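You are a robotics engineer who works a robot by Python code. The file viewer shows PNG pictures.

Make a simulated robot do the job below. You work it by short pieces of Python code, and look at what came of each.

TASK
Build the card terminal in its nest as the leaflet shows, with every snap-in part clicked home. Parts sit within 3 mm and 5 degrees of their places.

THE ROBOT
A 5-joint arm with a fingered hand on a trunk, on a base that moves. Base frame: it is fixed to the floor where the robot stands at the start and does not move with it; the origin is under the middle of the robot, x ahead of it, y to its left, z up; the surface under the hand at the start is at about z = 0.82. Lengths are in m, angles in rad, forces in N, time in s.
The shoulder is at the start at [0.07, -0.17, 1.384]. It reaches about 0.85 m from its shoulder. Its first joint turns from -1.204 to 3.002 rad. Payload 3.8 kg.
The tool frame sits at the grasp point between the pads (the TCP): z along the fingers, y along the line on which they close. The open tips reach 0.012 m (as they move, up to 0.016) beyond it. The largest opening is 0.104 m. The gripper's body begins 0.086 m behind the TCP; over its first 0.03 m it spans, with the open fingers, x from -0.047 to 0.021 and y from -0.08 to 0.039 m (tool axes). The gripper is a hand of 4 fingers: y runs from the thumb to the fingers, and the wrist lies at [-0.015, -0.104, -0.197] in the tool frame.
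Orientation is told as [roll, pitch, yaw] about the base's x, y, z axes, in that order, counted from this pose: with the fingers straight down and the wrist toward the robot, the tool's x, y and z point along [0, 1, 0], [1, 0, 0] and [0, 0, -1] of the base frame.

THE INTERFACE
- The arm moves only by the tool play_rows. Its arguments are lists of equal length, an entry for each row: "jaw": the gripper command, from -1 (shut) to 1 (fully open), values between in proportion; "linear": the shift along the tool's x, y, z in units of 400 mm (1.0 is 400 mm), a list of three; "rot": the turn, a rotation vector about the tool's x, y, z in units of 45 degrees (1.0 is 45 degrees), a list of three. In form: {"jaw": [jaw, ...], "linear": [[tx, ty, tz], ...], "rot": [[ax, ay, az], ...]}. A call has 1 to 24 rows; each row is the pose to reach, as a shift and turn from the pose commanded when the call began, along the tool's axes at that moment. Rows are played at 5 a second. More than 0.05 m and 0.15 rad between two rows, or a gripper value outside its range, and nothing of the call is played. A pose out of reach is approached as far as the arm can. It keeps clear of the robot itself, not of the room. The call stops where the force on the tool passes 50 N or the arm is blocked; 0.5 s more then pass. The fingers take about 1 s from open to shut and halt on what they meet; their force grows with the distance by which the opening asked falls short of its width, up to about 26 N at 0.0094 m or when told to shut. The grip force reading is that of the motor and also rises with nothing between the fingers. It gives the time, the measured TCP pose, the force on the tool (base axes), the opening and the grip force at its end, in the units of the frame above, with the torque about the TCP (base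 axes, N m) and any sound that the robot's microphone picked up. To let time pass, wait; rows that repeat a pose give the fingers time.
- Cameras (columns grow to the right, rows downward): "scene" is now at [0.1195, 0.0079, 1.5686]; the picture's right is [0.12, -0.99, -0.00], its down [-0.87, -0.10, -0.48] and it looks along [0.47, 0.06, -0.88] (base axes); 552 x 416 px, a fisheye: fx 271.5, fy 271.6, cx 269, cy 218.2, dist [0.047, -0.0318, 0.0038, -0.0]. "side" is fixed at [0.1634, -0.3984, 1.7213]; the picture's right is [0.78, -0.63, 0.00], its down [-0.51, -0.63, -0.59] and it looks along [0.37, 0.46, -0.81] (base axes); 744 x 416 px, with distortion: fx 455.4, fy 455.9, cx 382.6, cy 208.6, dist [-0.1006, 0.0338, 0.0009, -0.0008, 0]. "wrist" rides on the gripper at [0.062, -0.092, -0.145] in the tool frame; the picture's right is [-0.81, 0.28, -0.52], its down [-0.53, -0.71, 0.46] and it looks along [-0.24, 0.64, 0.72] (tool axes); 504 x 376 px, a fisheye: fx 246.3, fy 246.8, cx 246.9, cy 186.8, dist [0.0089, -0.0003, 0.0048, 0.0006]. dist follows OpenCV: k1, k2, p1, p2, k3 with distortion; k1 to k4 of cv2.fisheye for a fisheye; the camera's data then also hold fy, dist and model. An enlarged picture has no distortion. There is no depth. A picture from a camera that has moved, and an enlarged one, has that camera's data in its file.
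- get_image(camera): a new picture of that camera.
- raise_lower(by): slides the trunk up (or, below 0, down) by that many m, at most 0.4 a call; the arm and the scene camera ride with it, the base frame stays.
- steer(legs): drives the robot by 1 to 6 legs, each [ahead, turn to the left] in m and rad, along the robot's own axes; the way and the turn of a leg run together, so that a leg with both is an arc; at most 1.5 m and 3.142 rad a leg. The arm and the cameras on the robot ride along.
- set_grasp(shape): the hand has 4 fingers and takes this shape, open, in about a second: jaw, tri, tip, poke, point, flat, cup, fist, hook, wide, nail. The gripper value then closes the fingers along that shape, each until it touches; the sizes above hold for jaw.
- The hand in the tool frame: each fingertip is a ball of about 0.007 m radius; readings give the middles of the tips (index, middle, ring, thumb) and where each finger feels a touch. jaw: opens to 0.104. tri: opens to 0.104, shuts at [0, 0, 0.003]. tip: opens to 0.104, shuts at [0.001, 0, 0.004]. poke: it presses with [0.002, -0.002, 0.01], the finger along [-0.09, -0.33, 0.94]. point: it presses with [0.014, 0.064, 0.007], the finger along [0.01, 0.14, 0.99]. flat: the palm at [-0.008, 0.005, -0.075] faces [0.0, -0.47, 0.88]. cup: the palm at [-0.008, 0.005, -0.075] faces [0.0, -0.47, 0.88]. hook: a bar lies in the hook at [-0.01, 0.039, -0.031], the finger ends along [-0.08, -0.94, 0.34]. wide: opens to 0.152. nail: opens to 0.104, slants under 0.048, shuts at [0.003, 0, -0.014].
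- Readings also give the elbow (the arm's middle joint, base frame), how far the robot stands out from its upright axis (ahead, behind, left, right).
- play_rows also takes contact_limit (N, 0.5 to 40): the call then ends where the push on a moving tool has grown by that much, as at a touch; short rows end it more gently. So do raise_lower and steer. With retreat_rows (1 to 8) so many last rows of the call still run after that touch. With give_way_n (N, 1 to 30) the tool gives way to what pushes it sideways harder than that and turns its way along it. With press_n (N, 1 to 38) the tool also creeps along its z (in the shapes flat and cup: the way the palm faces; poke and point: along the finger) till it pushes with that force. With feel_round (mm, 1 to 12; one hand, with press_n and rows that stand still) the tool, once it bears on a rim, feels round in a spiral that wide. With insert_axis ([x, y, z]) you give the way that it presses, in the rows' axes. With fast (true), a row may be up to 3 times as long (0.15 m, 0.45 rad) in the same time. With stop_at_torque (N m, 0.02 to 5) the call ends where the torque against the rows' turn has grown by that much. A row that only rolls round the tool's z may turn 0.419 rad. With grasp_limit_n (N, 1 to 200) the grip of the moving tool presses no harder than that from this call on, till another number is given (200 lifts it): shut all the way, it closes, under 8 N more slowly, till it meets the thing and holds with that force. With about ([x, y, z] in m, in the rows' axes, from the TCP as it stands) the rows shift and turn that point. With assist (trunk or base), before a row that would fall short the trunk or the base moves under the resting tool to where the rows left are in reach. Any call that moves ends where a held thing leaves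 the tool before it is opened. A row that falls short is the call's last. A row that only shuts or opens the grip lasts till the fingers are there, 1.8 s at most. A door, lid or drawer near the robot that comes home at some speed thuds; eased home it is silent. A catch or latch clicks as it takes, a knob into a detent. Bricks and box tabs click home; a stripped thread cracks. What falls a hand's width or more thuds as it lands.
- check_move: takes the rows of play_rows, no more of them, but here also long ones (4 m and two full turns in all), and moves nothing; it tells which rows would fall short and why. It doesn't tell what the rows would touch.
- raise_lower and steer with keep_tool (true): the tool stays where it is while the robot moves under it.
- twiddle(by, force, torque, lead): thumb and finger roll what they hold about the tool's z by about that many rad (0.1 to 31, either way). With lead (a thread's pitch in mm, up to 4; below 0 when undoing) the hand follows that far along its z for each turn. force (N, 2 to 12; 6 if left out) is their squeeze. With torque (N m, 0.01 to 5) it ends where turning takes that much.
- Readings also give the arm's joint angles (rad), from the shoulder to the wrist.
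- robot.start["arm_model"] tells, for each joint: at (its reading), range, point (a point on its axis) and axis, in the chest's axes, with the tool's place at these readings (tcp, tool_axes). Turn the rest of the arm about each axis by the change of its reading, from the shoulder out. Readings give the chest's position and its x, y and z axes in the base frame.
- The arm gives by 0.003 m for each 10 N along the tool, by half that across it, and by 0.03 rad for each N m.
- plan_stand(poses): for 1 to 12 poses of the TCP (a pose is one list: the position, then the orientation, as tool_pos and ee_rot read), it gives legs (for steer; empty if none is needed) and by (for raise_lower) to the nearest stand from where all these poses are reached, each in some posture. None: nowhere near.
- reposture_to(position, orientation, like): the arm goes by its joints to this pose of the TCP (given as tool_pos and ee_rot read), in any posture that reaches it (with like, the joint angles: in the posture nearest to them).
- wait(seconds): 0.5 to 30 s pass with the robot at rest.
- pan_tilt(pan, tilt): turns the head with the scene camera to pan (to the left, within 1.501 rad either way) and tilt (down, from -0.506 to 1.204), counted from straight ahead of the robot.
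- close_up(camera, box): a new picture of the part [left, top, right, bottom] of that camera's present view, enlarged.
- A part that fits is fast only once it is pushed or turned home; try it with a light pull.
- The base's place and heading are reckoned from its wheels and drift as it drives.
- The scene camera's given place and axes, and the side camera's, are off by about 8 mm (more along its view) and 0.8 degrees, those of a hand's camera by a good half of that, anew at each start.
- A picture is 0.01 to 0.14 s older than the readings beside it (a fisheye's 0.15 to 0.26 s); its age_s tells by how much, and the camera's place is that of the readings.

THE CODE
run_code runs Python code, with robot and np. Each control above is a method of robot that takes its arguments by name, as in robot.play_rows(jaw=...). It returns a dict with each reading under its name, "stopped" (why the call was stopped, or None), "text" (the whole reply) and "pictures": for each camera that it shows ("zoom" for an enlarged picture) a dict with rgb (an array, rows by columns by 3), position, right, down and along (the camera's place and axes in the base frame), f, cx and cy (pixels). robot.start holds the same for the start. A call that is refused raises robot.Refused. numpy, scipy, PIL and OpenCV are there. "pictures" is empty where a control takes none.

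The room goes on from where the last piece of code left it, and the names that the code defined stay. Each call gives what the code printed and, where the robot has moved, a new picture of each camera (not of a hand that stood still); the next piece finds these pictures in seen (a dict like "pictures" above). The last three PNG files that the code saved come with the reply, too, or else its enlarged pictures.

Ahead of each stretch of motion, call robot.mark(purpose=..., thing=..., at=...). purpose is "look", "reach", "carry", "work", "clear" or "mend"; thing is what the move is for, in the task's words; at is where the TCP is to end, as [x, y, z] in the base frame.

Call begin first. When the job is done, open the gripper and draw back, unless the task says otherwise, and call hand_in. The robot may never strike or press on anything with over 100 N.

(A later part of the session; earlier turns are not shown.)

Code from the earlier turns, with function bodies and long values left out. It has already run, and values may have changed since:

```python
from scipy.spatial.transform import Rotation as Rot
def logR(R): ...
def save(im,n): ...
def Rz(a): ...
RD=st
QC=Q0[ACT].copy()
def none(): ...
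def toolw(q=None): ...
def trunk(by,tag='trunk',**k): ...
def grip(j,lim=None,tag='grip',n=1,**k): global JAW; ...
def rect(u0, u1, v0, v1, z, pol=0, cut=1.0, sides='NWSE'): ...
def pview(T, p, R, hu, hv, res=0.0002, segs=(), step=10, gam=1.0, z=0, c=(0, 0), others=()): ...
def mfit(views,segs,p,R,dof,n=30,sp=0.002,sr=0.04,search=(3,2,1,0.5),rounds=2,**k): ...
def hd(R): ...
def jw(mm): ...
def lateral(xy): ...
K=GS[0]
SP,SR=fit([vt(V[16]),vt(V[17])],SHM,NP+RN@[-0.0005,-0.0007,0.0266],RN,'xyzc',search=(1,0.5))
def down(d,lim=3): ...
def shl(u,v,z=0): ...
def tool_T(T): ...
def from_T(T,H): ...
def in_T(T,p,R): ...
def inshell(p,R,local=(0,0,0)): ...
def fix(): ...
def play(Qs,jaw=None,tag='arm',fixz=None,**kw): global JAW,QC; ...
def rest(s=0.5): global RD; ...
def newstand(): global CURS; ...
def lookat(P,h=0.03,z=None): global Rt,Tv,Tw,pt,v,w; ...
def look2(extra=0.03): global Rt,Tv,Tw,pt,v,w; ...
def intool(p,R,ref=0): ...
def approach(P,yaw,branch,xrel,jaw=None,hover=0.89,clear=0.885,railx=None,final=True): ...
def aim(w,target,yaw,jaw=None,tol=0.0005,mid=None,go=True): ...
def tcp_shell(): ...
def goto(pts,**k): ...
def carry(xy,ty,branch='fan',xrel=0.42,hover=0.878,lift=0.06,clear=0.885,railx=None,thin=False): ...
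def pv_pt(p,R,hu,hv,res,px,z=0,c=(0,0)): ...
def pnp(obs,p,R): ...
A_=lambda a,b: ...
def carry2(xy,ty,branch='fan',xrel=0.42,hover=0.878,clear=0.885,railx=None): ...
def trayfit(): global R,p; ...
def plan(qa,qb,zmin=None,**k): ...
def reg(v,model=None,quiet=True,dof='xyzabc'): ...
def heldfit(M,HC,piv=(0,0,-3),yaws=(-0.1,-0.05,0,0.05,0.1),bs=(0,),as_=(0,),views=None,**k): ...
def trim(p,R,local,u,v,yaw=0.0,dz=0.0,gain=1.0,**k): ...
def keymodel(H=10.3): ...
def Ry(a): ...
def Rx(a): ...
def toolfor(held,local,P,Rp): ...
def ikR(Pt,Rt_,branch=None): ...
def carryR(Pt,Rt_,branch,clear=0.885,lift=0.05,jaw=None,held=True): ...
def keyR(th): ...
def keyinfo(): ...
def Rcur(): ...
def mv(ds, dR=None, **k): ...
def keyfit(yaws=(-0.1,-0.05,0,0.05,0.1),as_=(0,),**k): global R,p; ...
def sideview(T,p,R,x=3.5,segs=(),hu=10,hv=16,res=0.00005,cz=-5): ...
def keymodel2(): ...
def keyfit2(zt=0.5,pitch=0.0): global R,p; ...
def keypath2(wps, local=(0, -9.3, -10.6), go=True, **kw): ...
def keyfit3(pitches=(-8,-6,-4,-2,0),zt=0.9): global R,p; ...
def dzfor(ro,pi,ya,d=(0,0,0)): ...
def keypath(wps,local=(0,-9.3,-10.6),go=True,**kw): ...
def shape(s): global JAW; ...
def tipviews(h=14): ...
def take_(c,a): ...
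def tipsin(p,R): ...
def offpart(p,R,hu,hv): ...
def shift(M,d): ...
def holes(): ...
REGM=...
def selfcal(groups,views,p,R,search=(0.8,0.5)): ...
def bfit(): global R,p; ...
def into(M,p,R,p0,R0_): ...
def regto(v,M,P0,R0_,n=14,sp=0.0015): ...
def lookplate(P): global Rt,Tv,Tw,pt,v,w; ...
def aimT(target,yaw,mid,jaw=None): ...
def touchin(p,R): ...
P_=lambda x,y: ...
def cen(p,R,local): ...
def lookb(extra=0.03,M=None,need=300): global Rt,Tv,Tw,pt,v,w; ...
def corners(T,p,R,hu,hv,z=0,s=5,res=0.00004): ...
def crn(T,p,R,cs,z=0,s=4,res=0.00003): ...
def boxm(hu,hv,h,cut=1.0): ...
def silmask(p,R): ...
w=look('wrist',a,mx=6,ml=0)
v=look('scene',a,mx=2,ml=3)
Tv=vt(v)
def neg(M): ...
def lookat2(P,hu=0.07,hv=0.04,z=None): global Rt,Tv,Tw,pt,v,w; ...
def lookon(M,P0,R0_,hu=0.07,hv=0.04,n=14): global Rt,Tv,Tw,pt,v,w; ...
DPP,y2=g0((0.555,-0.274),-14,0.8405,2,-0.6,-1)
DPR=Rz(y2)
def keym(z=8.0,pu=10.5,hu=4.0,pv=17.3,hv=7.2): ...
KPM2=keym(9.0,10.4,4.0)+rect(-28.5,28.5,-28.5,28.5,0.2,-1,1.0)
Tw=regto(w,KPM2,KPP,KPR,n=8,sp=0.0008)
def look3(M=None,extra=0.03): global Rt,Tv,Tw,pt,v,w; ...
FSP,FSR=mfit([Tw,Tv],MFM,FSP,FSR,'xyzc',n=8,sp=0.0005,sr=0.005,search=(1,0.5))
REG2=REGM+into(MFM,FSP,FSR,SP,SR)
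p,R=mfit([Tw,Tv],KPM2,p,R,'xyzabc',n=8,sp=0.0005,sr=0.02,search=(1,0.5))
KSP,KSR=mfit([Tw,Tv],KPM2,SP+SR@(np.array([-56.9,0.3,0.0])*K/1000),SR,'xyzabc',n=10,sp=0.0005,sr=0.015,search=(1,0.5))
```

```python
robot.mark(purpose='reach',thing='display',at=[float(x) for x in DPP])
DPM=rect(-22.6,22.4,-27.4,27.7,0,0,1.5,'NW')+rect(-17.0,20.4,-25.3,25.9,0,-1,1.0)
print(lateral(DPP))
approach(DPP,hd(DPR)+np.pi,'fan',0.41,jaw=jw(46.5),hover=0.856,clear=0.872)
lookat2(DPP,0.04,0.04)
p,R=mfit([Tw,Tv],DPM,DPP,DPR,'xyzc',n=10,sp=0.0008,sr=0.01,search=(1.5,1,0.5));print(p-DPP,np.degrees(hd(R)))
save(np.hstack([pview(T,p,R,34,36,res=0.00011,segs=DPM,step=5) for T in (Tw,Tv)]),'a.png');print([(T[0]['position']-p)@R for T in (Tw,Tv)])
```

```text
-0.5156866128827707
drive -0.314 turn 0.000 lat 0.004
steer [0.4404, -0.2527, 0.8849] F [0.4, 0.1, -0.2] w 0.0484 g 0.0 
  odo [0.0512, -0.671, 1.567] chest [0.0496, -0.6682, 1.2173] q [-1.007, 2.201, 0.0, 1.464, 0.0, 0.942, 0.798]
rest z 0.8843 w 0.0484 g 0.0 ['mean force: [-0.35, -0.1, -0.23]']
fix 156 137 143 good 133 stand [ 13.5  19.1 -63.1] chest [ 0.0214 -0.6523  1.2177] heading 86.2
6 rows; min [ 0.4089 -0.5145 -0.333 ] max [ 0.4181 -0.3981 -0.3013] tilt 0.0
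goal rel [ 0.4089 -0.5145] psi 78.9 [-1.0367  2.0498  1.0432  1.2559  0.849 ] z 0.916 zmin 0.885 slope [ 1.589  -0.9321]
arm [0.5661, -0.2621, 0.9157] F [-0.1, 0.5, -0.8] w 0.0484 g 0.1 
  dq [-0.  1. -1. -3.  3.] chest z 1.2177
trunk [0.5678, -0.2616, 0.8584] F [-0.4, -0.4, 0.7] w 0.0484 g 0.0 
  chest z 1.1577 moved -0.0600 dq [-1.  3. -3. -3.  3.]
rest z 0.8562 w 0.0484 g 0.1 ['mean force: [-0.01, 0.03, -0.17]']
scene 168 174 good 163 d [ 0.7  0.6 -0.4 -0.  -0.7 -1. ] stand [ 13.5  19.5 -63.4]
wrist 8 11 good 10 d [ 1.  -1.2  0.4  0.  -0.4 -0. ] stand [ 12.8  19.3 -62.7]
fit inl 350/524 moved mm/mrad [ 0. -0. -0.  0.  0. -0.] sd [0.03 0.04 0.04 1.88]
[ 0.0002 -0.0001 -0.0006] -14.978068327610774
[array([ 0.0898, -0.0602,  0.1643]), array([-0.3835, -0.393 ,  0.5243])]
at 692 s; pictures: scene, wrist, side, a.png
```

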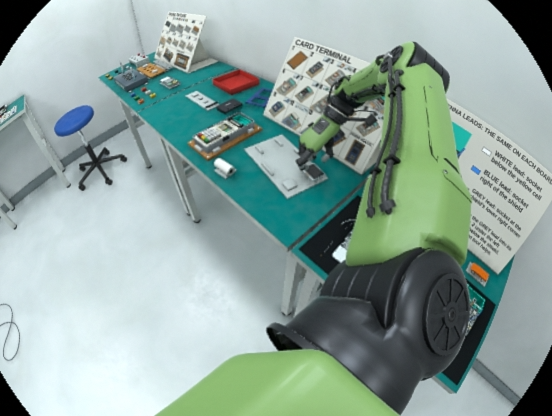

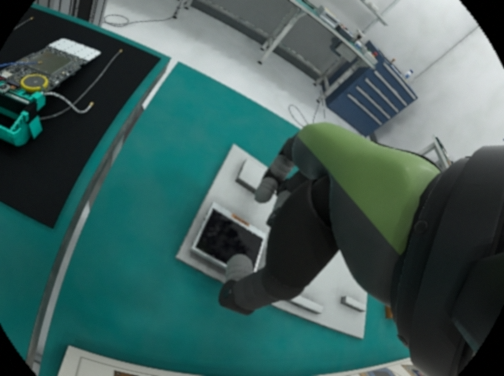

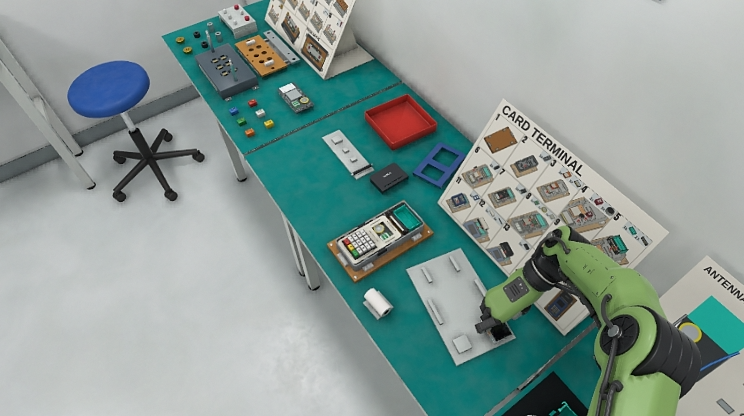

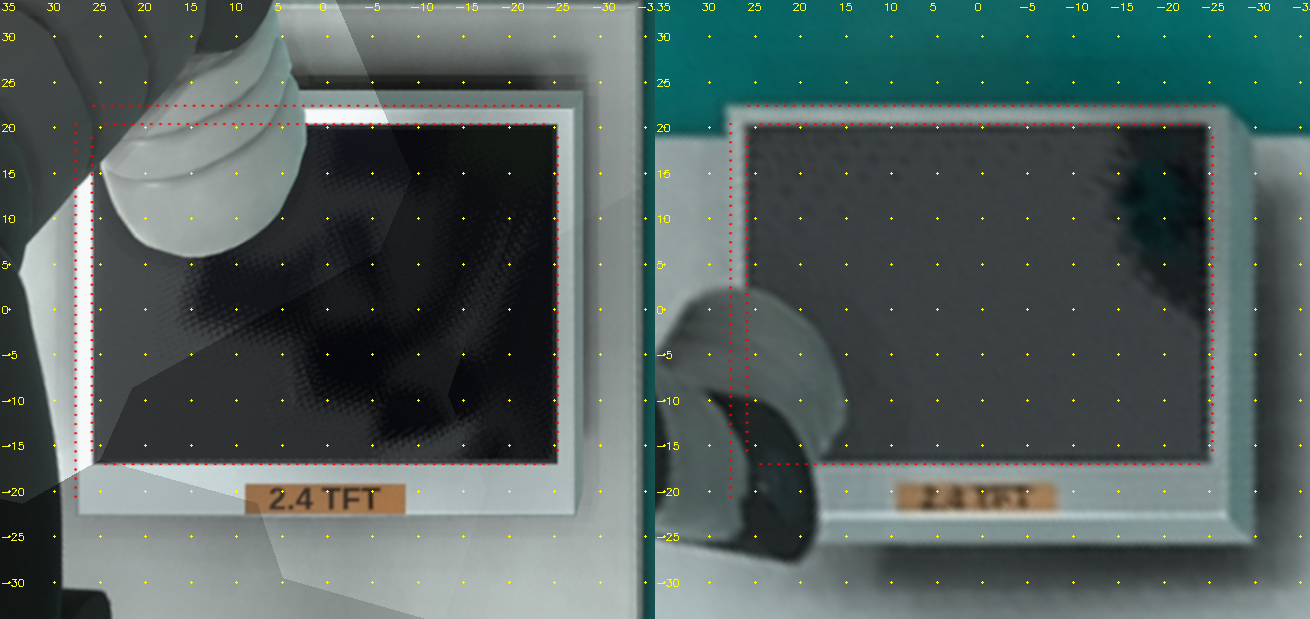

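```python
DPP=p+R@np.array([-0.00015,0.0002,0]);DPR=R.copy()
DPM=rect(-16.75,20.45,-25.45,25.5,0,-1,1.0)+rect(-22.4,22.4,-27.35,27.35,0,0,1.5)+rect(-22.2,-19.0,-8.8,8.8,0,-1,0.6,'NWE')
Tw=regto(w,DPM,DPP,DPR,n=8,sp=0.0006);pt,Rt=tool_T(Tw);tipsin(DPP,DPR)
z=aimT(DPP,hd(DPR)+np.pi,(1.2,-0.4,-14.2));zt=DPP[2]+0.0047
r=down(z-zt,2.5);rest();lookon(DPM,DPP,DPR,0.035,0.035);tipsin(DPP,DPR)
save(np.hstack([pview(T,DPP,DPR,42,36,res=0.00014,segs=DPM) for T in (Tw,Tv)]),'a.png')
```

```text
regto wrist inl 316 shift [ 0.2  -0.08  0.4 ] [ 0.  -0.   0.5]
 tips in part [[-31.3, -2.0, 31.9], [32.0, -1.7, 31.6]]
nudge [0.09 1.72] yaw -0.03 dz 2.65
nudge [0.5674, -0.2598, 0.859] F [0.5, 0.0, 0.7] w 0.0484 g 0.1 
  dq [-2.  1. -3. -1.  1.]
trunk [0.5667, -0.2593, 0.8302] F [-0.4, 0.4, -0.6] w 0.0484 g 0.1 
  chest z 1.1268 moved -0.0309 dq [-2.  3. -5.  1.  1.]
rest z 0.8301 w 0.0484 g 0.0 ['mean force: [0.15, -0.08, -0.11]']
scene 144 147 good 144 d [ 1.2  0.4 -0.3 -0.  -0.7 -1. ] stand [ 13.4  19.1 -62.8]
wrist 2 2 good 2 d [-0.6 -0.1  0.1 -0.4  0.7  0.6] stand [ 13.8  19.3 -63. ]
 regto wrist inl 236 shift [ 0.24 -0.19  0.43] [ 0.  -0.   0.7]
 regto scene inl 215 shift [ 0.53 -2.7  -0.34] [-0.  -0.1  0.5]
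 tips in part [[-31.3, -0.5, 5.1], [32.0, -0.1, 4.8]]
at 695 s; pictures: scene, wrist, side, a.png
```

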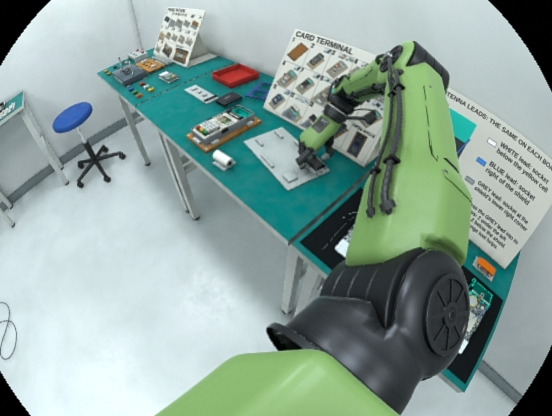

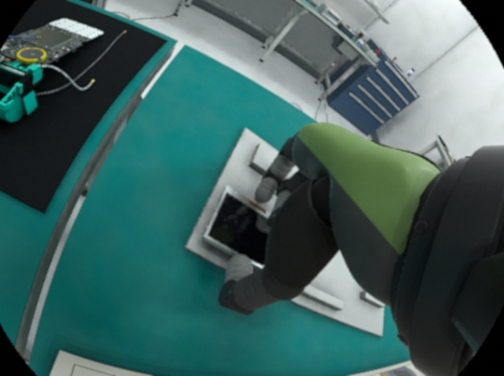

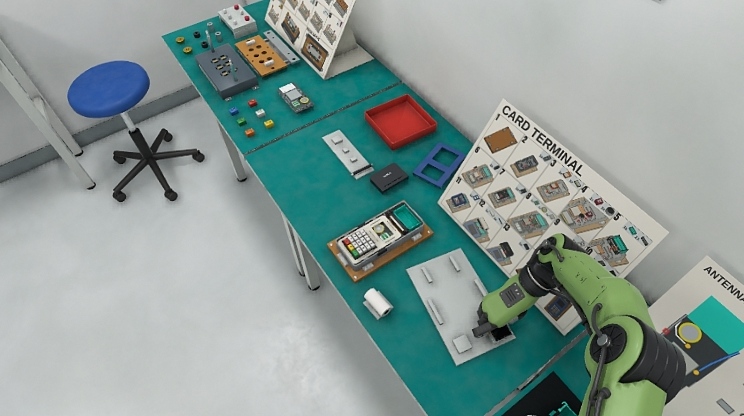

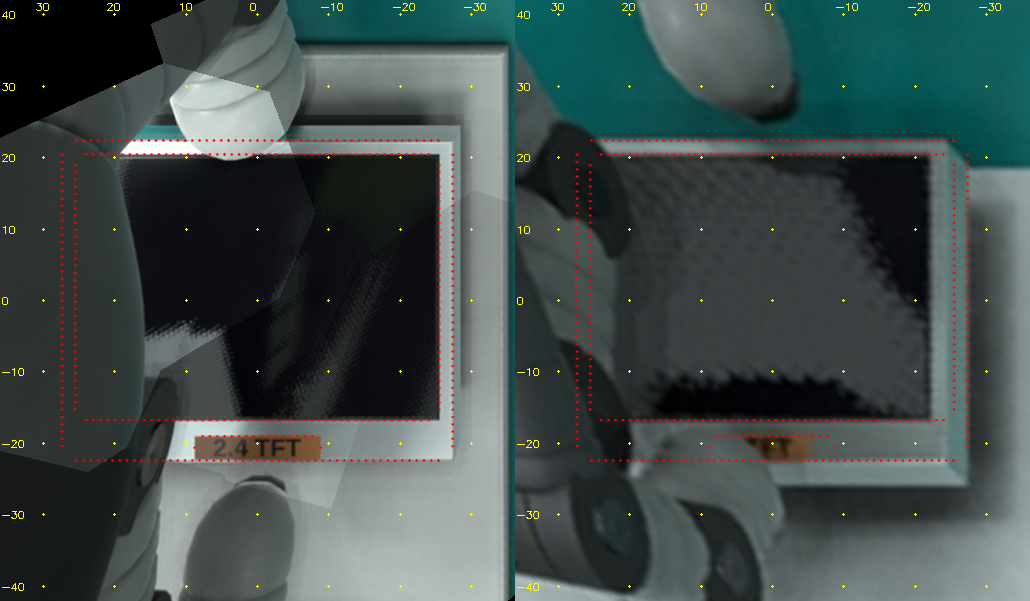

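```python
grip(-1,8);rest()
HC=in_T(Tw,DPP,DPR);offpart(DPP,DPR,0.035,0.04)
tg=shl(6.1,0.0)
assert sum(t is not None for t in RD['touch'])>=2
robot.mark(purpose='carry',thing='display',at=[float(tg[0]),float(tg[1]),float(SP[2]-0.005)])
r=trunk(0.014);r=rest();print(np.round(np.array(RD['fingertips'])[[0,3]]*1000,1))
lookat2(DPP+[0,0,0.014],0.035,0.035);p0,R0h=from_T(Tw,HC)
p,R=mfit([Tw,Tv],DPM,p0,R0h,'xyzabc',n=15,sp=0.0008,sr=0.02,search=(1.5,1,0.5));print(p-DPP,np.degrees(Rot.from_matrix(R).as_euler('ZYX')));tipsin(p,R)
save(np.hstack([pview(T,p,R,42,36,res=0.00014,segs=DPM) for T in (Tw,Tv)]),'a.png')
```

```text
grip [0.5664, -0.2593, 0.8303] F [0.4, 0.4, 0.6] w 0.0402 g 8.4 | mean force: [-0.34, 0.2, 0.28] | touch: [[-0.0035, 0.0225, -0.0083], -, -, [-0.002, -0.0229, -0.0072]]
  tips [[0.7, 26.8, -14.3], [-7.4, -2.9, -54.7], [-24.9, -6.2, -63.1], [0.3, -28.9, -14.2]]
rest z 0.8303 w 0.0402 g 8.2 ['mean force: [-0.43, 0.15, 0.53]', 'touch: [[-0.0032, 0.0227, -0.0082], -, -, [-0.0019, -0.0227, -0.0079]]']
trunk [0.5665, -0.2589, 0.8417] F [-0.3, 0.2, -0.6] w 0.0403 g 8.1 | touch: [[-0.0032, 0.0237, -0.0071], -, -, [-0.0018, -0.0233, -0.0071]]
  chest z 1.1401 moved 0.0132 dq [ 0.  3. -5.  3.  3.]
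rest z 0.8426 w 0.0403 g 7.6 ['mean force: [-0.14, 0.01, 0.19]', 'touch: [[-0.0031, 0.0226, -0.0083], -, -, [-0.0023, -0.0228, -0.0075]]']
[[  0.7  26.8 -14.3]
 [  0.3 -28.9 -14.2]]
scene 143 161 good 154 d [ 1.4  0.4 -0.3 -0.  -0.8 -1.1] stand [ 13.  19. -63.]
wrist 19 19 good 19 d [ 0.2 -2.3  0.6 -0.  -0.1  0.1] stand [ 12.5  18.9 -62.2]
fit inl 403/736 moved mm/mrad [-0.    0.    0.    0.08 -0.15  0.01] sd [0.03 0.04 0.04 2.75 2.07 1.81]
[0.0006 0.0003 0.0132] [-15.388    0.2917   0.9085]
 tips in part [[-27.3, 0.3, 5.5], [27.9, 1.2, 5.7]]
at 698 s; pictures: scene, wrist, side, a.png
```

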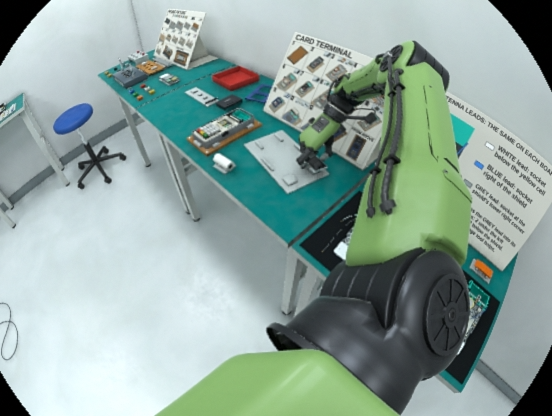

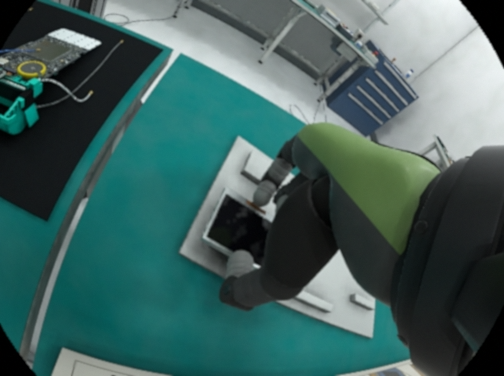

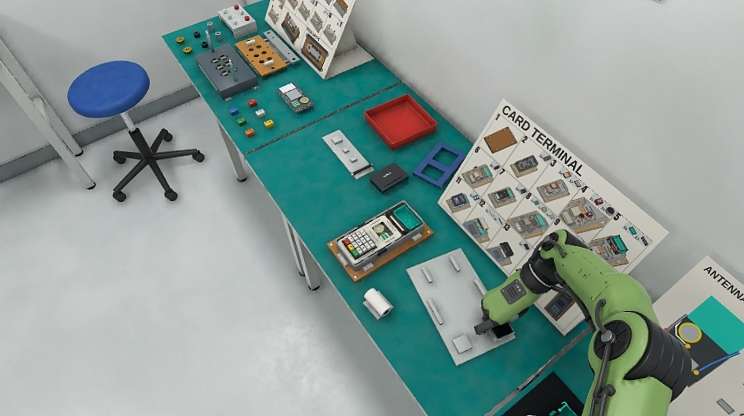

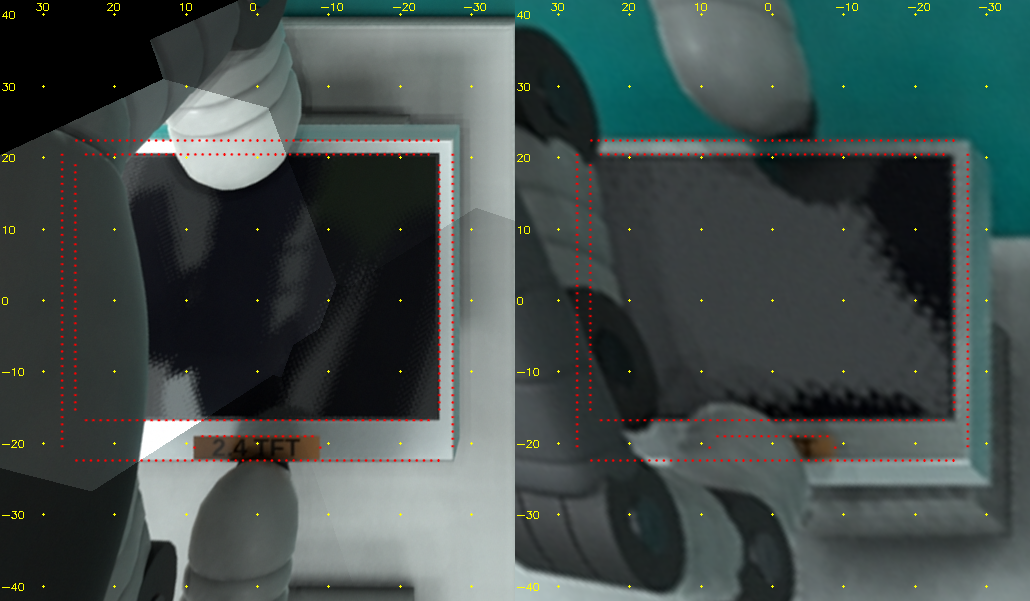

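```python
HC=in_T(Tw,p,R)
carry(tg,hd(SR)+np.pi,'fan',0.415,hover=0.876,lift=0.02,clear=0.882)
REG3=REG2+into(keym(9.0,10.4,4.0),KSP,KSR,SP,SR)
look3(REG2)
p0,R0h=from_T(Tw,HC);inshell(p0,R0h)
p,R=mfit([Tw,Tv],DPM,p0,R0h,'xyzabc',n=15,sp=0.0008,sr=0.02,search=(1.5,1,0.5));inshell(p,R);tipsin(p,R)
save(np.hstack([pview(T,p,R,65,45,res=0.00016,segs=DPM,c=(-15,0),z=12,others=[(REG2,SP,SR,(0,0,255))]) for T in (Tw,Tv)]),'a.png')
print([(T[0]['position']-p)@R for T in (Tw,Tv)])
```

```text
trunk [0.5666, -0.2603, 0.9166] F [-0.6, -1.1, -1.5] w 0.0403 g 9.1 | touch: [[-0.0027, 0.0226, -0.0084], -, -, [-0.0029, -0.0231, -0.0076]]
  chest z 1.2162 moved 0.0761 dq [-2.  1. -5.  1.  1.]
rest z 0.9164 w 0.0403 g 8.1 ['mean force: [-0.17, -0.05, -0.27]', 'touch: [[-0.0021, 0.0229, -0.0079], -, -, [-0.0008, -0.0225, -0.0067]]']
drive 0.307 turn 0.000 lat 0.002
steer [0.5676, 0.0576, 0.9173] F [0.0, 0.3, 0.1] w 0.0403 g 8.1 | touch: [[-0.0024, 0.0232, -0.0076], -, -, [-0.0018, -0.0229, -0.0076]]
  odo [0.0493, -0.3515, 1.565] chest [0.0536, -0.3518, 1.2145] q [-1.035, 2.056, 0.0, 1.037, 0.0, 1.262, 0.857]
rest z 0.9169 w 0.0403 g 8.2 ['mean force: [0.1, -0.21, -0.11]', 'touch: [[-0.0033, 0.0228, -0.0081], -, -, [-0.0026, -0.0224, -0.0073]]']
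fix 117 106 111 good 95 stand [ 12.7  13.  -64.4] chest [ 0.0422 -0.34    1.2145] heading 86.1
4 rows; min [ 0.4104 -0.5049 -0.3312] max [ 0.4121 -0.4494 -0.3038] tilt 0.0
goal rel [ 0.4104 -0.4494] psi 90.7 [-1.0704  2.1451  1.2469  1.1233  0.7331] z 0.883 zmin 0.883 slope [ 1.4144 -0.3539]
arm [0.5025, 0.0593, 0.8822] F [0.2, 1.0, -0.6] w 0.0403 g 7.7 | touch: [[-0.003, 0.0224, -0.0082], -, -, [-0.0017, -0.022, -0.0071]]
  dq [-3.  4. -1. -2.  7.] chest z 1.2145
rest z 0.8826 w 0.0403 g 8.7 ['mean force: [0.27, 0.0, -0.07]', 'touch: [[-0.0032, 0.024, -0.0088], -, -, [-0.0019, -0.0231, -0.0075]]']
scene 101 97 good 88 d [ 0.2  0.3 -0.2 -0.  -0.6 -0.8] stand [ 12.8  12.8 -64.3]
wrist 5 4 good 2 d [ 1.  -0.8 -0.4 -0.3  0.7  1. ] stand [ 12.4  13.  -62.6]
 regto wrist inl 1010 shift [-0.4   3.34 -2.34] [ 0.1 -0.6 -0.5]
 reg scene inl 1013 shift [-0.57  0.64  0.01] [-0.  -0.  -2.6]
 tips in shell [[-21.4, -2.9, 39.8], [33.9, -2.6, 39.8]] tool yaw 179.94
 in shell [ 5.92 -3.4  34.16] yaw -0.58 slope u,v -0.3 0.8 deg
fit inl 393/736 moved mm/mrad [-0.   -0.   -0.   -0.06 -0.04  0.02] sd [0.03 0.04 0.04 3.28 2.27 1.88]
 in shell [ 6.27 -3.53 34.53] yaw -0.51 slope u,v -0.5 1.3 deg
 tips in part [[-27.7, 0.5, 5.1], [27.6, 1.3, 5.5]]
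[array([ 0.0883, -0.0543,  0.1392]), array([-0.3912, -0.2984,  0.5297])]
at 705 s; pictures: scene, wrist, side, a.png
```

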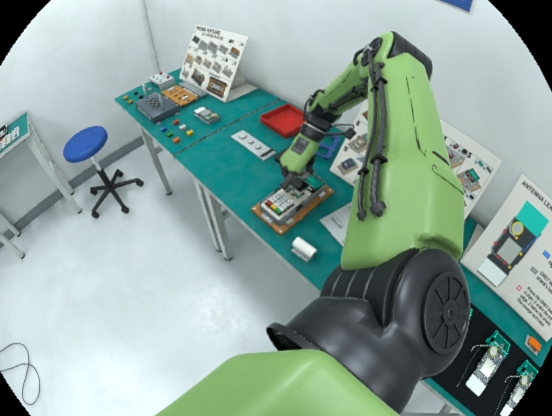

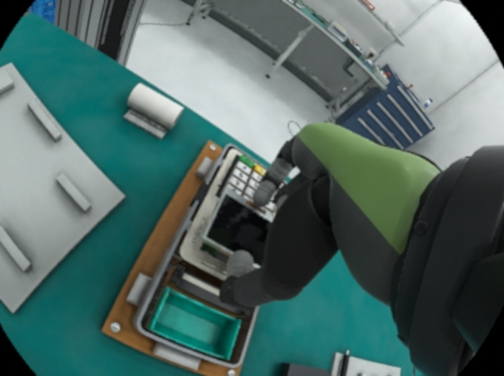

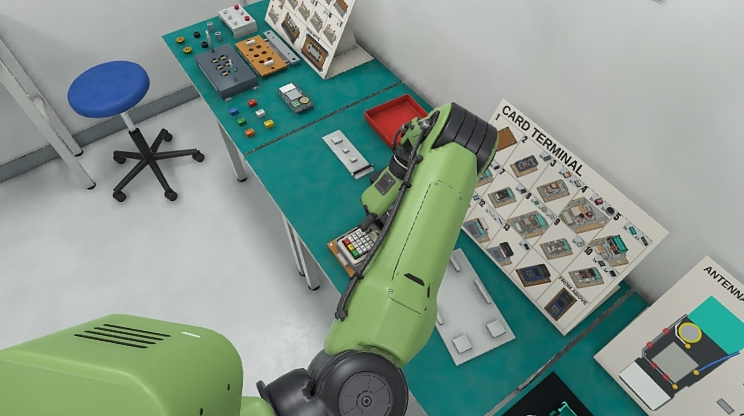

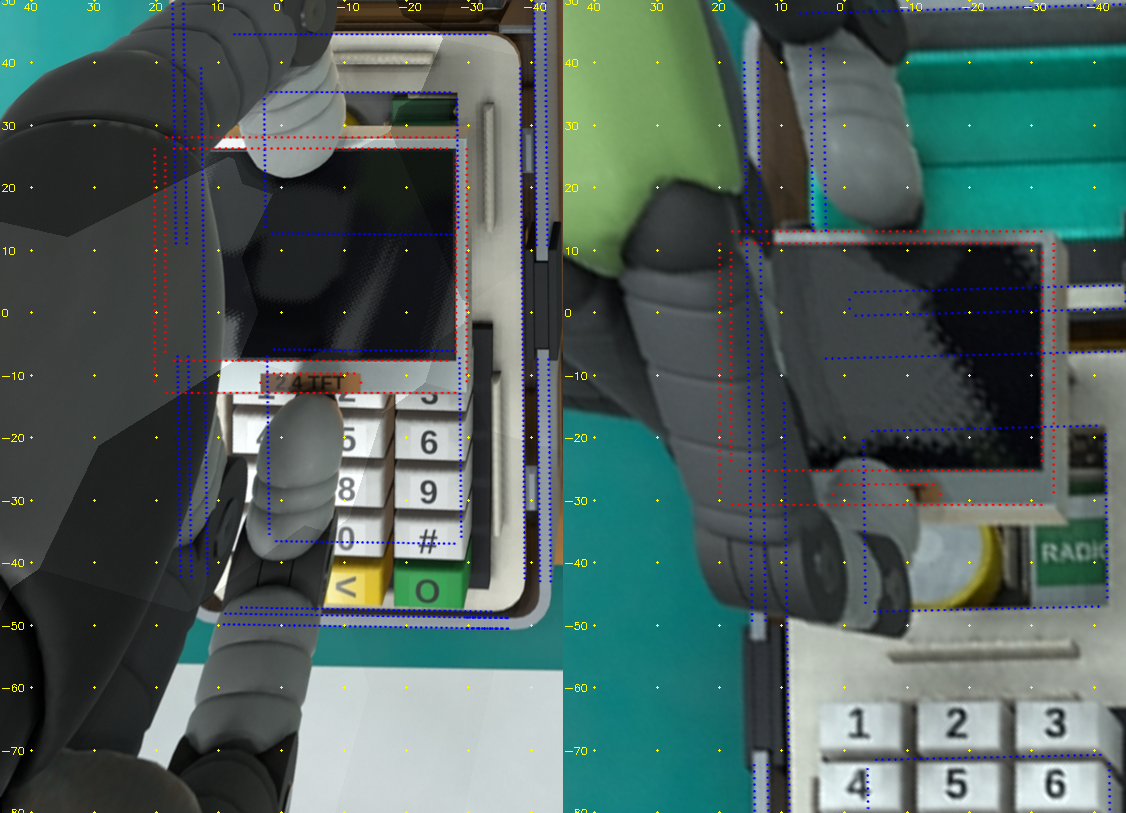

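```python
HC=in_T(Tw,p,R)
def goto_part(p,R,local,tgt,Rp,hover=None,go=True):
    # put the held part's point 'local' over shell point tgt (mm) with the attitude Rp; returns the height that is left to the trunk
    Pw,Rw=toolw();D=Rp@R.T;B=p+R@(np.array(local)*K/1000);T=SP+SR@(np.array(tgt)*K/1000)
    Pn=Pw+(T+D@(pt-B)-pt);qb=ikR(Pn,D@Rw);dz=toolw(qb)[0][2]-Pn[2]
    n=max(1,int(np.ceil(max(np.linalg.norm(logR(D))/0.05,np.linalg.norm(toolw(qb)[0]-Pw)/0.012))));Qs=[QC+(qb-QC)*(i+1)/n for i in range(n)]
    print('rows',n,'z path',np.round([(toolw(q)[0][2]-Pw[2])*1000 for q in Qs],1),'left above target %.1f'%(dz*1000))
    if go: play(Qs,None,'path')
    return dz
Rp=SR@Ry(np.radians(4.5))
dz=goto_part(p,R,(22.4,0,-4.8),(28.45,0.1,4.5),Rp,go=False)
none()
```

```text
rows 4 z path [ 9.1 18.3 27.7 37.1] left above target 60.7
at 705 s; pictures: none, as the robot has not moved
```

```python
dz=goto_part(p,R,(22.4,0,-4.8),(28.45,0.1,4.5),Rp)
r=down(dz,2.5);rest();look3(REG2)
p0,R0h=from_T(Tw,HC);inshell(p0,R0h)
p,R=mfit([Tw,Tv],DPM,p0,R0h,'xyzabc',n=15,sp=0.0006,sr=0.02,search=(1.5,1,0.5));inshell(p,R);tipsin(p,R);print(cen(p,R,(22.4,0,-4.8)))
save(np.hstack([pview(T,SP,SR,50,45,res=0.00015,segs=REG2,c=(0,0),z=1,others=[(DPM,p,R,(255,0,255))]) for T in (Tw,Tv)]),'a.png')
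```

```text
rows 4 z path [ 9.1 18.3 27.7 37.1] left above target 60.7
path [0.5027, 0.0632, 0.9201] F [-0.6, -0.2, -1.0] w 0.0404 g 7.9 | touch: [[-0.0027, 0.0235, -0.0083], -, -, [-0.0029, -0.0233, -0.007]]
  dq [-3.  6. -6.  2.  1.] chest z 1.2145
trunk [0.5044, 0.0627, 0.8615] F [0.6, 0.3, -0.4] w 0.0404 g 8.2 | touch: [[-0.0031, 0.0233, -0.0084], -, -, [-0.0025, -0.0234, -0.0072]]
  chest z 1.157 moved -0.0575 dq [-7.  4. -6. -5. -2.]
rest z 0.8613 w 0.0404 g 8.3 ['mean force: [0.09, -0.01, -0.49]', 'touch: [[-0.0032, 0.0228, -0.008], -, -, [-0.0014, -0.0228, -0.0067]]']
scene 105 106 good 96 d [ 0.7  0.2 -0.2 -0.  -0.7 -1. ] stand [ 12.4  12.4 -64.3]
wrist 4 4 good 3 d [-0.2 -0.3 -1.4  0.2  0.4  1.1] stand [ 11.3  12.9 -61.9]
 regto wrist inl 818 shift [-0.46  2.57 -2.56] [-0.  -0.3 -0. ]
 reg scene inl 974 shift [-0.81  0.57  0.02] [-0.  -0.  -3.8]
 tips in shell [[-19.1, 0.6, 19.2], [36.0, 1.7, 15.7]] tool yaw -179.23
 in shell [ 8.15  0.3  12.15] yaw 0.31 slope u,v -4.1 0.4 deg
fit inl 426/736 moved mm/mrad [-0.    0.   -0.    0.13 -0.18 -0.02] sd [0.04 0.05 0.04 2.91 2.18 2.04]
 in shell [ 7.8   0.36 11.95] yaw 0.41 slope u,v -3.8 0.9 deg
 tips in part [[-27.3, 0.5, 5.4], [27.9, 1.2, 5.5]]
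[29.829   0.5969  5.686 ]
at 712 s; pictures: scene, wrist, side, a.png
```

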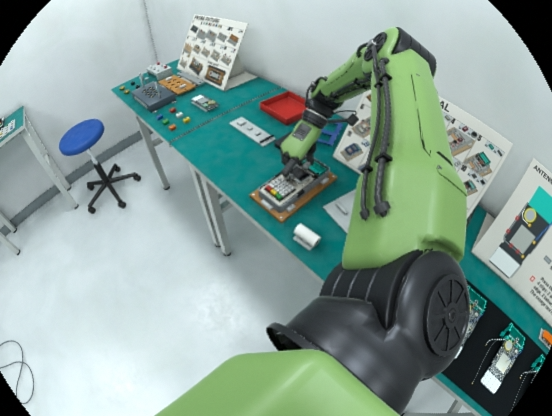

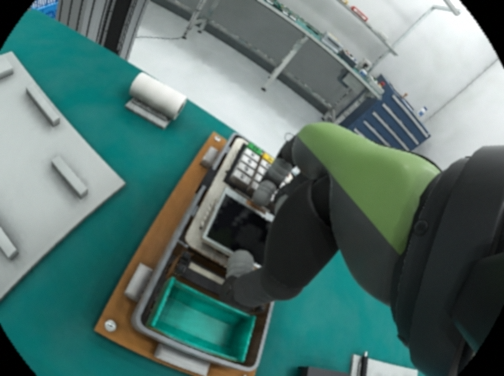

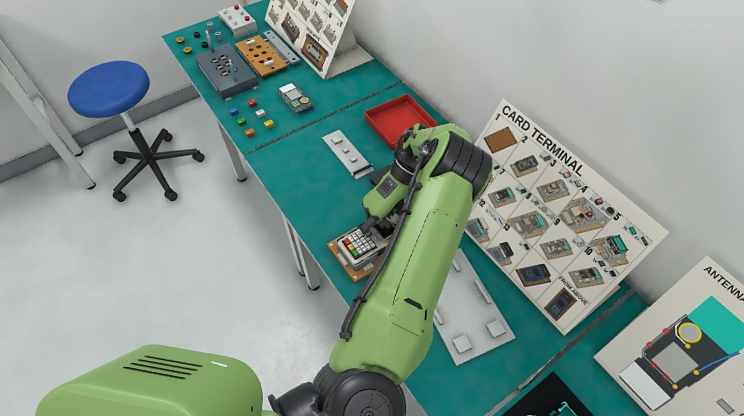

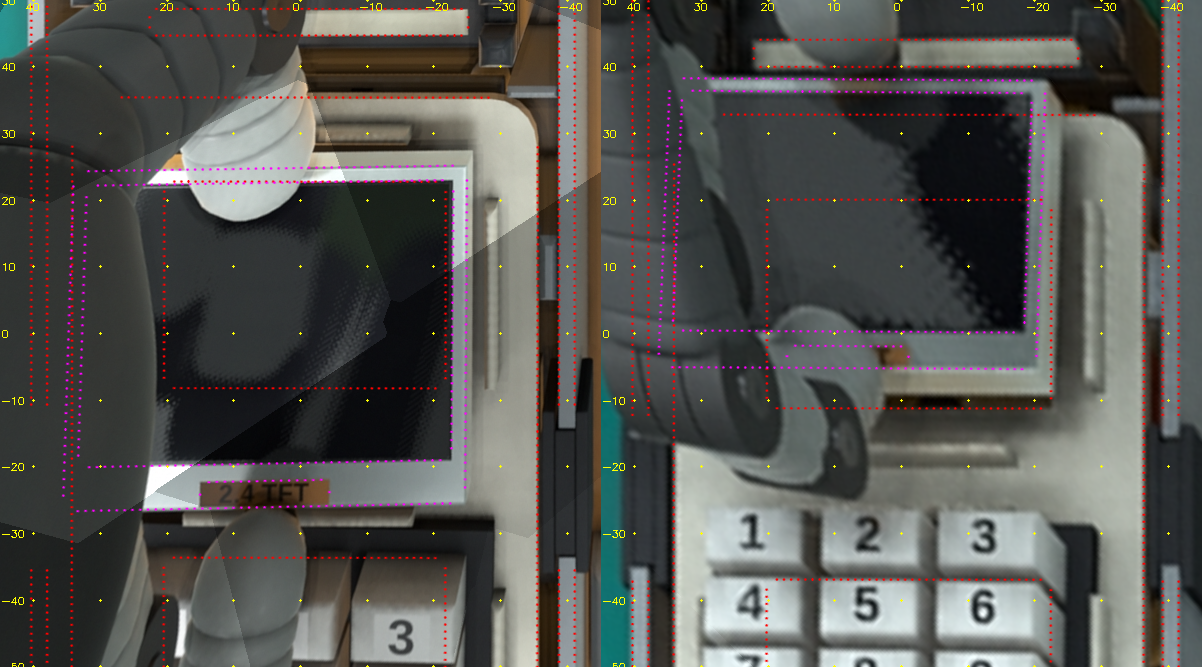

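```python
HC=in_T(Tw,p,R)
mv([(-1.4,-0.5,-1.5)],dR=Rz(np.radians(-0.35)))
r=down(0.0062,2.5);rest();look3(REG2)
p0,R0h=from_T(Tw,HC);inshell(p0,R0h)
p,R=mfit([Tw,Tv],DPM,p0,R0h,'xyzabc',n=15,sp=0.0006,sr=0.02,search=(1.5,1,0.5));inshell(p,R);tipsin(p,R);print(cen(p,R,(22.4,0,-4.8)),cen(p,R,(-22.4,0,-4.8)))
save(np.hstack([pview(T,SP,SR,50,45,res=0.00015,segs=REG2,c=(0,0),z=1,others=[(DPM,p,R,(255,0,255))]) for T in (Tw,Tv)]),'a.png')
```

```text
tilt max 4.2 1 rows
path [0.5037, 0.0618, 0.8581] F [0.2, -0.2, -0.8] w 0.0404 g 8.0 | touch: [[-0.0027, 0.0234, -0.0081], -, -, [-0.0022, -0.023, -0.0074]]
  dq [-7.  5. -6. -3. -3.] chest z 1.157
trunk [0.5027, 0.0636, 0.853] F [-0.8, -0.2, 0.0] w 0.0404 g 8.0 | touch: [[-0.0026, 0.0228, -0.0073], -, -, [-0.002, -0.0225, -0.007]] | stopped: contact
  chest z 1.1505 moved -0.0065 dq [-5.  5. -6. -3.  1.]
rest z 0.8529 w 0.0404 g 8.1 ['mean force: [-0.83, 0.17, 0.86]', 'touch: [[-0.0028, 0.0233, -0.0072], -, -, [-0.0019, -0.0221, -0.0073]]']
scene 107 105 good 95 d [ 0.7  0.1 -0.1 -0.  -0.8 -1.1] stand [ 12.7  12.4 -64.1]
wrist 5 4 good 2 d [ 0.9 -0.5  0.3  0.1  0.4  0.8] stand [ 12.1  12.7 -62.7]
 regto wrist inl 736 shift [ 0.93  3.03 -1.74] [-0.4  0.8 -0.1]
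 reg scene inl 848 shift [-0.6   0.37 -0.02] [ 0.1  0.1 -2.5]
 tips in shell [[-21.9, 1.0, 10.0], [33.5, 0.7, 8.5]] tool yaw -179.71
 in shell [5.19 0.48 4.14] yaw -0.07 slope u,v -3.8 0.9 deg
fit inl 296/736 moved mm/mrad [-0.   -0.   -0.    0.1  -0.06  0.02] sd [0.04 0.04 0.04 3.21 2.47 2.17]
 in shell [4.97 0.37 4.42] yaw -0.47 slope u,v -2.6 0.3 deg
 tips in part [[-27.1, 0.4, 4.3], [28.3, 0.6, 5.3]]
[27.1327  0.2065 -1.3899] [-17.6196   0.5759   0.6443]
at 714 s; pictures: scene, wrist, side, a.png
```

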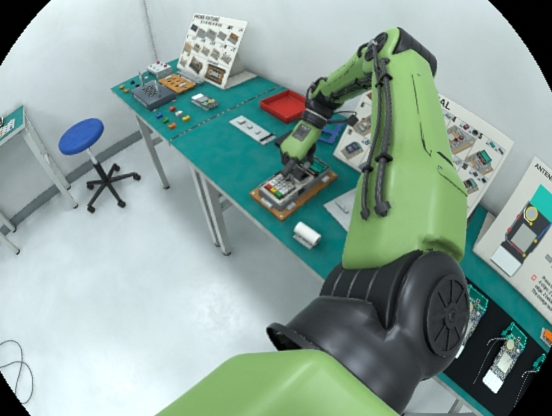

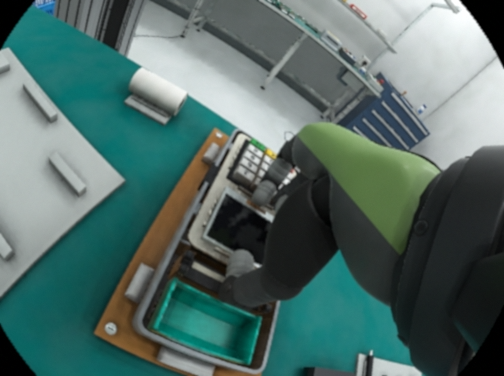

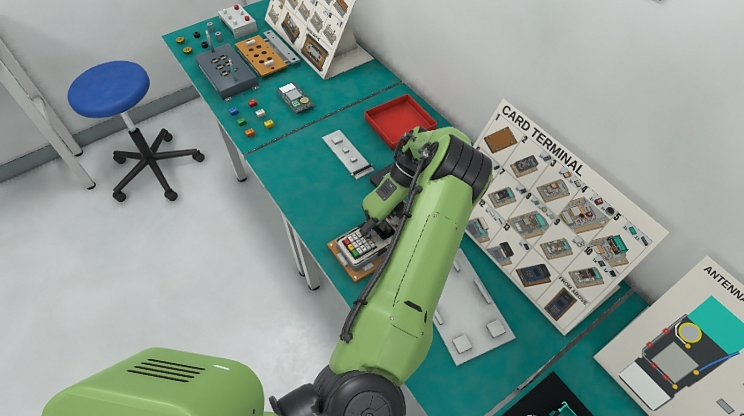

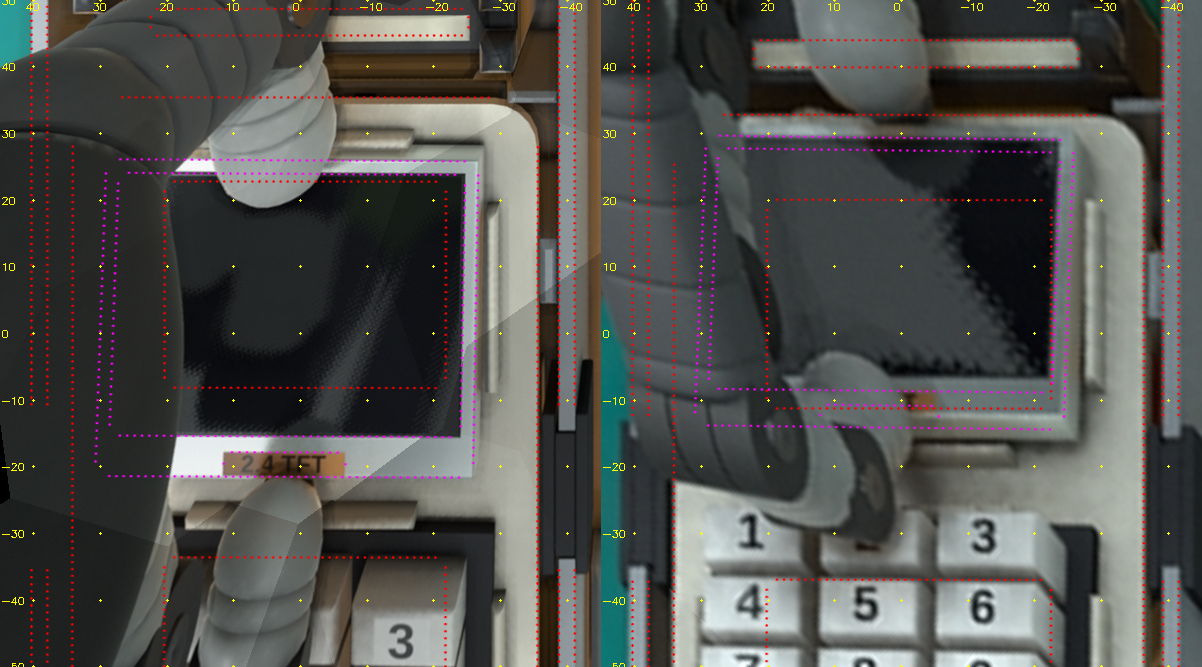

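```python
REG4=REGM+into(rect(-63.8,64.0,-35.4,35.4,0,0,cut=7),FSP,FSR,SP,SR)+into(keym(9.0,10.4,4.0),KSP,KSR,SP,SR)
Tw=regto(w,REG4,SP,SR,n=50,sp=0.002);Tv=reg(v,REG4);pt,Rt=tool_T(Tw)
p0,R0h=from_T(Tw,HC);inshell(p0,R0h)
p,R=mfit([Tw,Tv],DPM,p0,R0h,'xyzabc',n=25,sp=0.0008,sr=0.02,search=(1.5,1,0.5));inshell(p,R);tipsin(p,R);print(cen(p,R,(22.4,0,-4.8)),cen(p,R,(-22.4,0,-4.8)))
save(np.hstack([pview(T,SP,SR,50,45,res=0.00015,segs=REG4,c=(0,0),z=1,others=[(DPM,p,R,(255,0,255))]) for T in (Tw,Tv)]),'a.png')
```

```text
regto wrist inl 1146 shift [-0.36  3.13 -2.35] [ 0.4 -0.8  0.2]
 reg scene inl 1304 shift [-0.62  0.38 -0.02] [ 0.1  0.1 -2.7]
 in shell [6.48 0.38 4.73] yaw -0.09 slope u,v -3.9 0.9 deg
fit inl 391/736 moved mm/mrad [-0.    0.   -0.    0.1  -0.06 -0.04] sd [0.04 0.04 0.04 2.89 2.14 1.93]
 in shell [6.45 0.25 5.12] yaw -0.47 slope u,v -3.1 0.1 deg
 tips in part [[-27.3, 0.4, 4.0], [28.1, 0.6, 5.4]]
[28.5551  0.0818 -0.889 ] [-16.1774   0.4495   1.5407]
at 714 s; pictures: a.png
```

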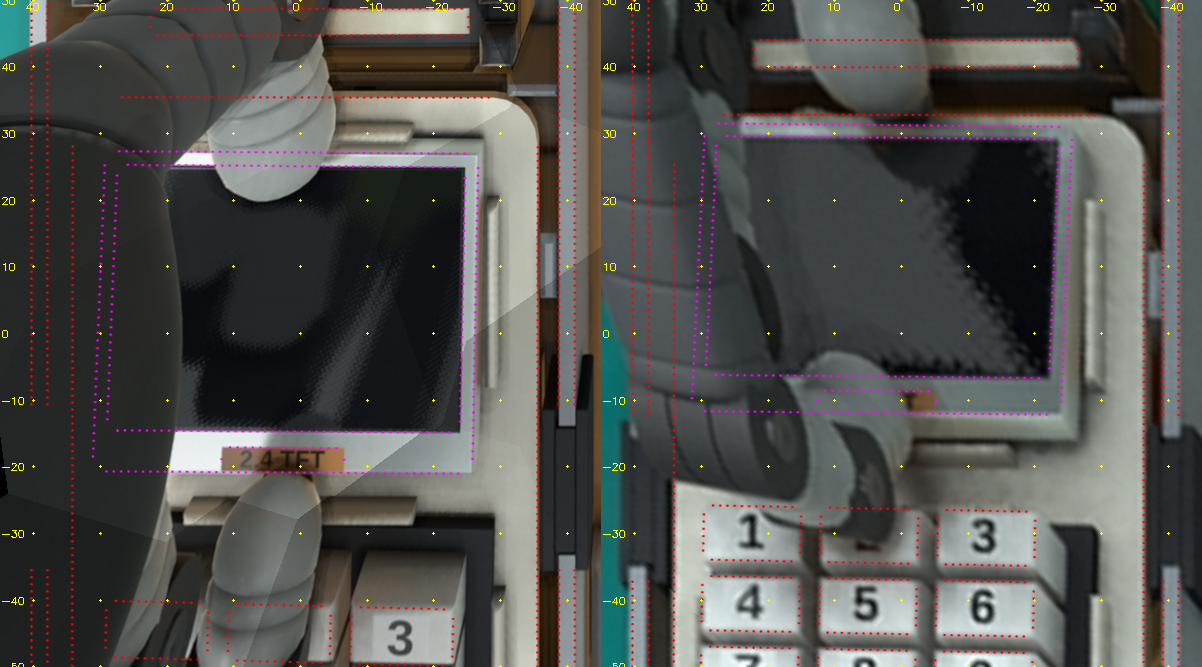

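```python
grip(jw(45));rest();look3(REG4)
p0=SP+SR@(np.array([6.1,0.1,3.9])*K/1000)
p,R=mfit([Tw,Tv],DPM,p0,SR,'xyzabc',n=25,sp=0.0006,sr=0.02,search=(1.5,1,0.5));inshell(p,R);tipsin(p,R)
save(np.hstack([pview(T,SP,SR,50,45,res=0.00015,segs=REG4,c=(0,0),z=1,others=[(DPM,p,R,(255,0,255))]) for T in (Tw,Tv)]),'a.png')
```

```text
grip [0.5026, 0.0637, 0.8534] F [-0.6, -0.5, 2.1] w 0.0426 g 0.0 | mean force: [-0.68, -0.54, 1.62] | touch: [-, -, -, [-0.002, -0.0245, -0.0052]]
  tips [[0.4, 28.4, -12.6], [-7.6, -1.8, -58.7], [-24.6, -4.9, -65.4], [0.7, -30.4, -13.8]]
rest z 0.8528 w 0.0436 g 0.2 ['mean force: [0.06, 0.07, 0.13]']
scene 107 105 good 94 d [ 0.2 -0.1  0.  -0.  -0.8 -1.1] stand [ 13.1  12.5 -64.1]
wrist 4 2 good 2 d [ 0.1 -0.2  0.6  0.   0.5  1.3] stand [ 12.3  13.1 -63.1]
 regto wrist inl 1127 shift [-0.59  3.2  -2.36] [ 0.5 -0.6 -1. ]
 reg scene inl 1289 shift [-0.64  0.37 -0.  ] [ 0.   0.  -2.2]
 tips in shell [[-23.8, 0.3, 10.7], [36.8, 0.9, 9.0]] tool yaw -179.75
fit inl 407/736 moved mm/mrad [ 0.   -0.    0.    0.04 -0.02 -0.02] sd [0.03 0.04 0.04 2.71 1.96 1.86]
 in shell [6.21 0.15 3.96] yaw -0.41 slope u,v -0.0 0.0 deg
 tips in part [[-30.1, -0.0, 6.7], [30.6, 1.0, 5.1]]
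at 716 s; pictures: scene, wrist, side, a.png
```

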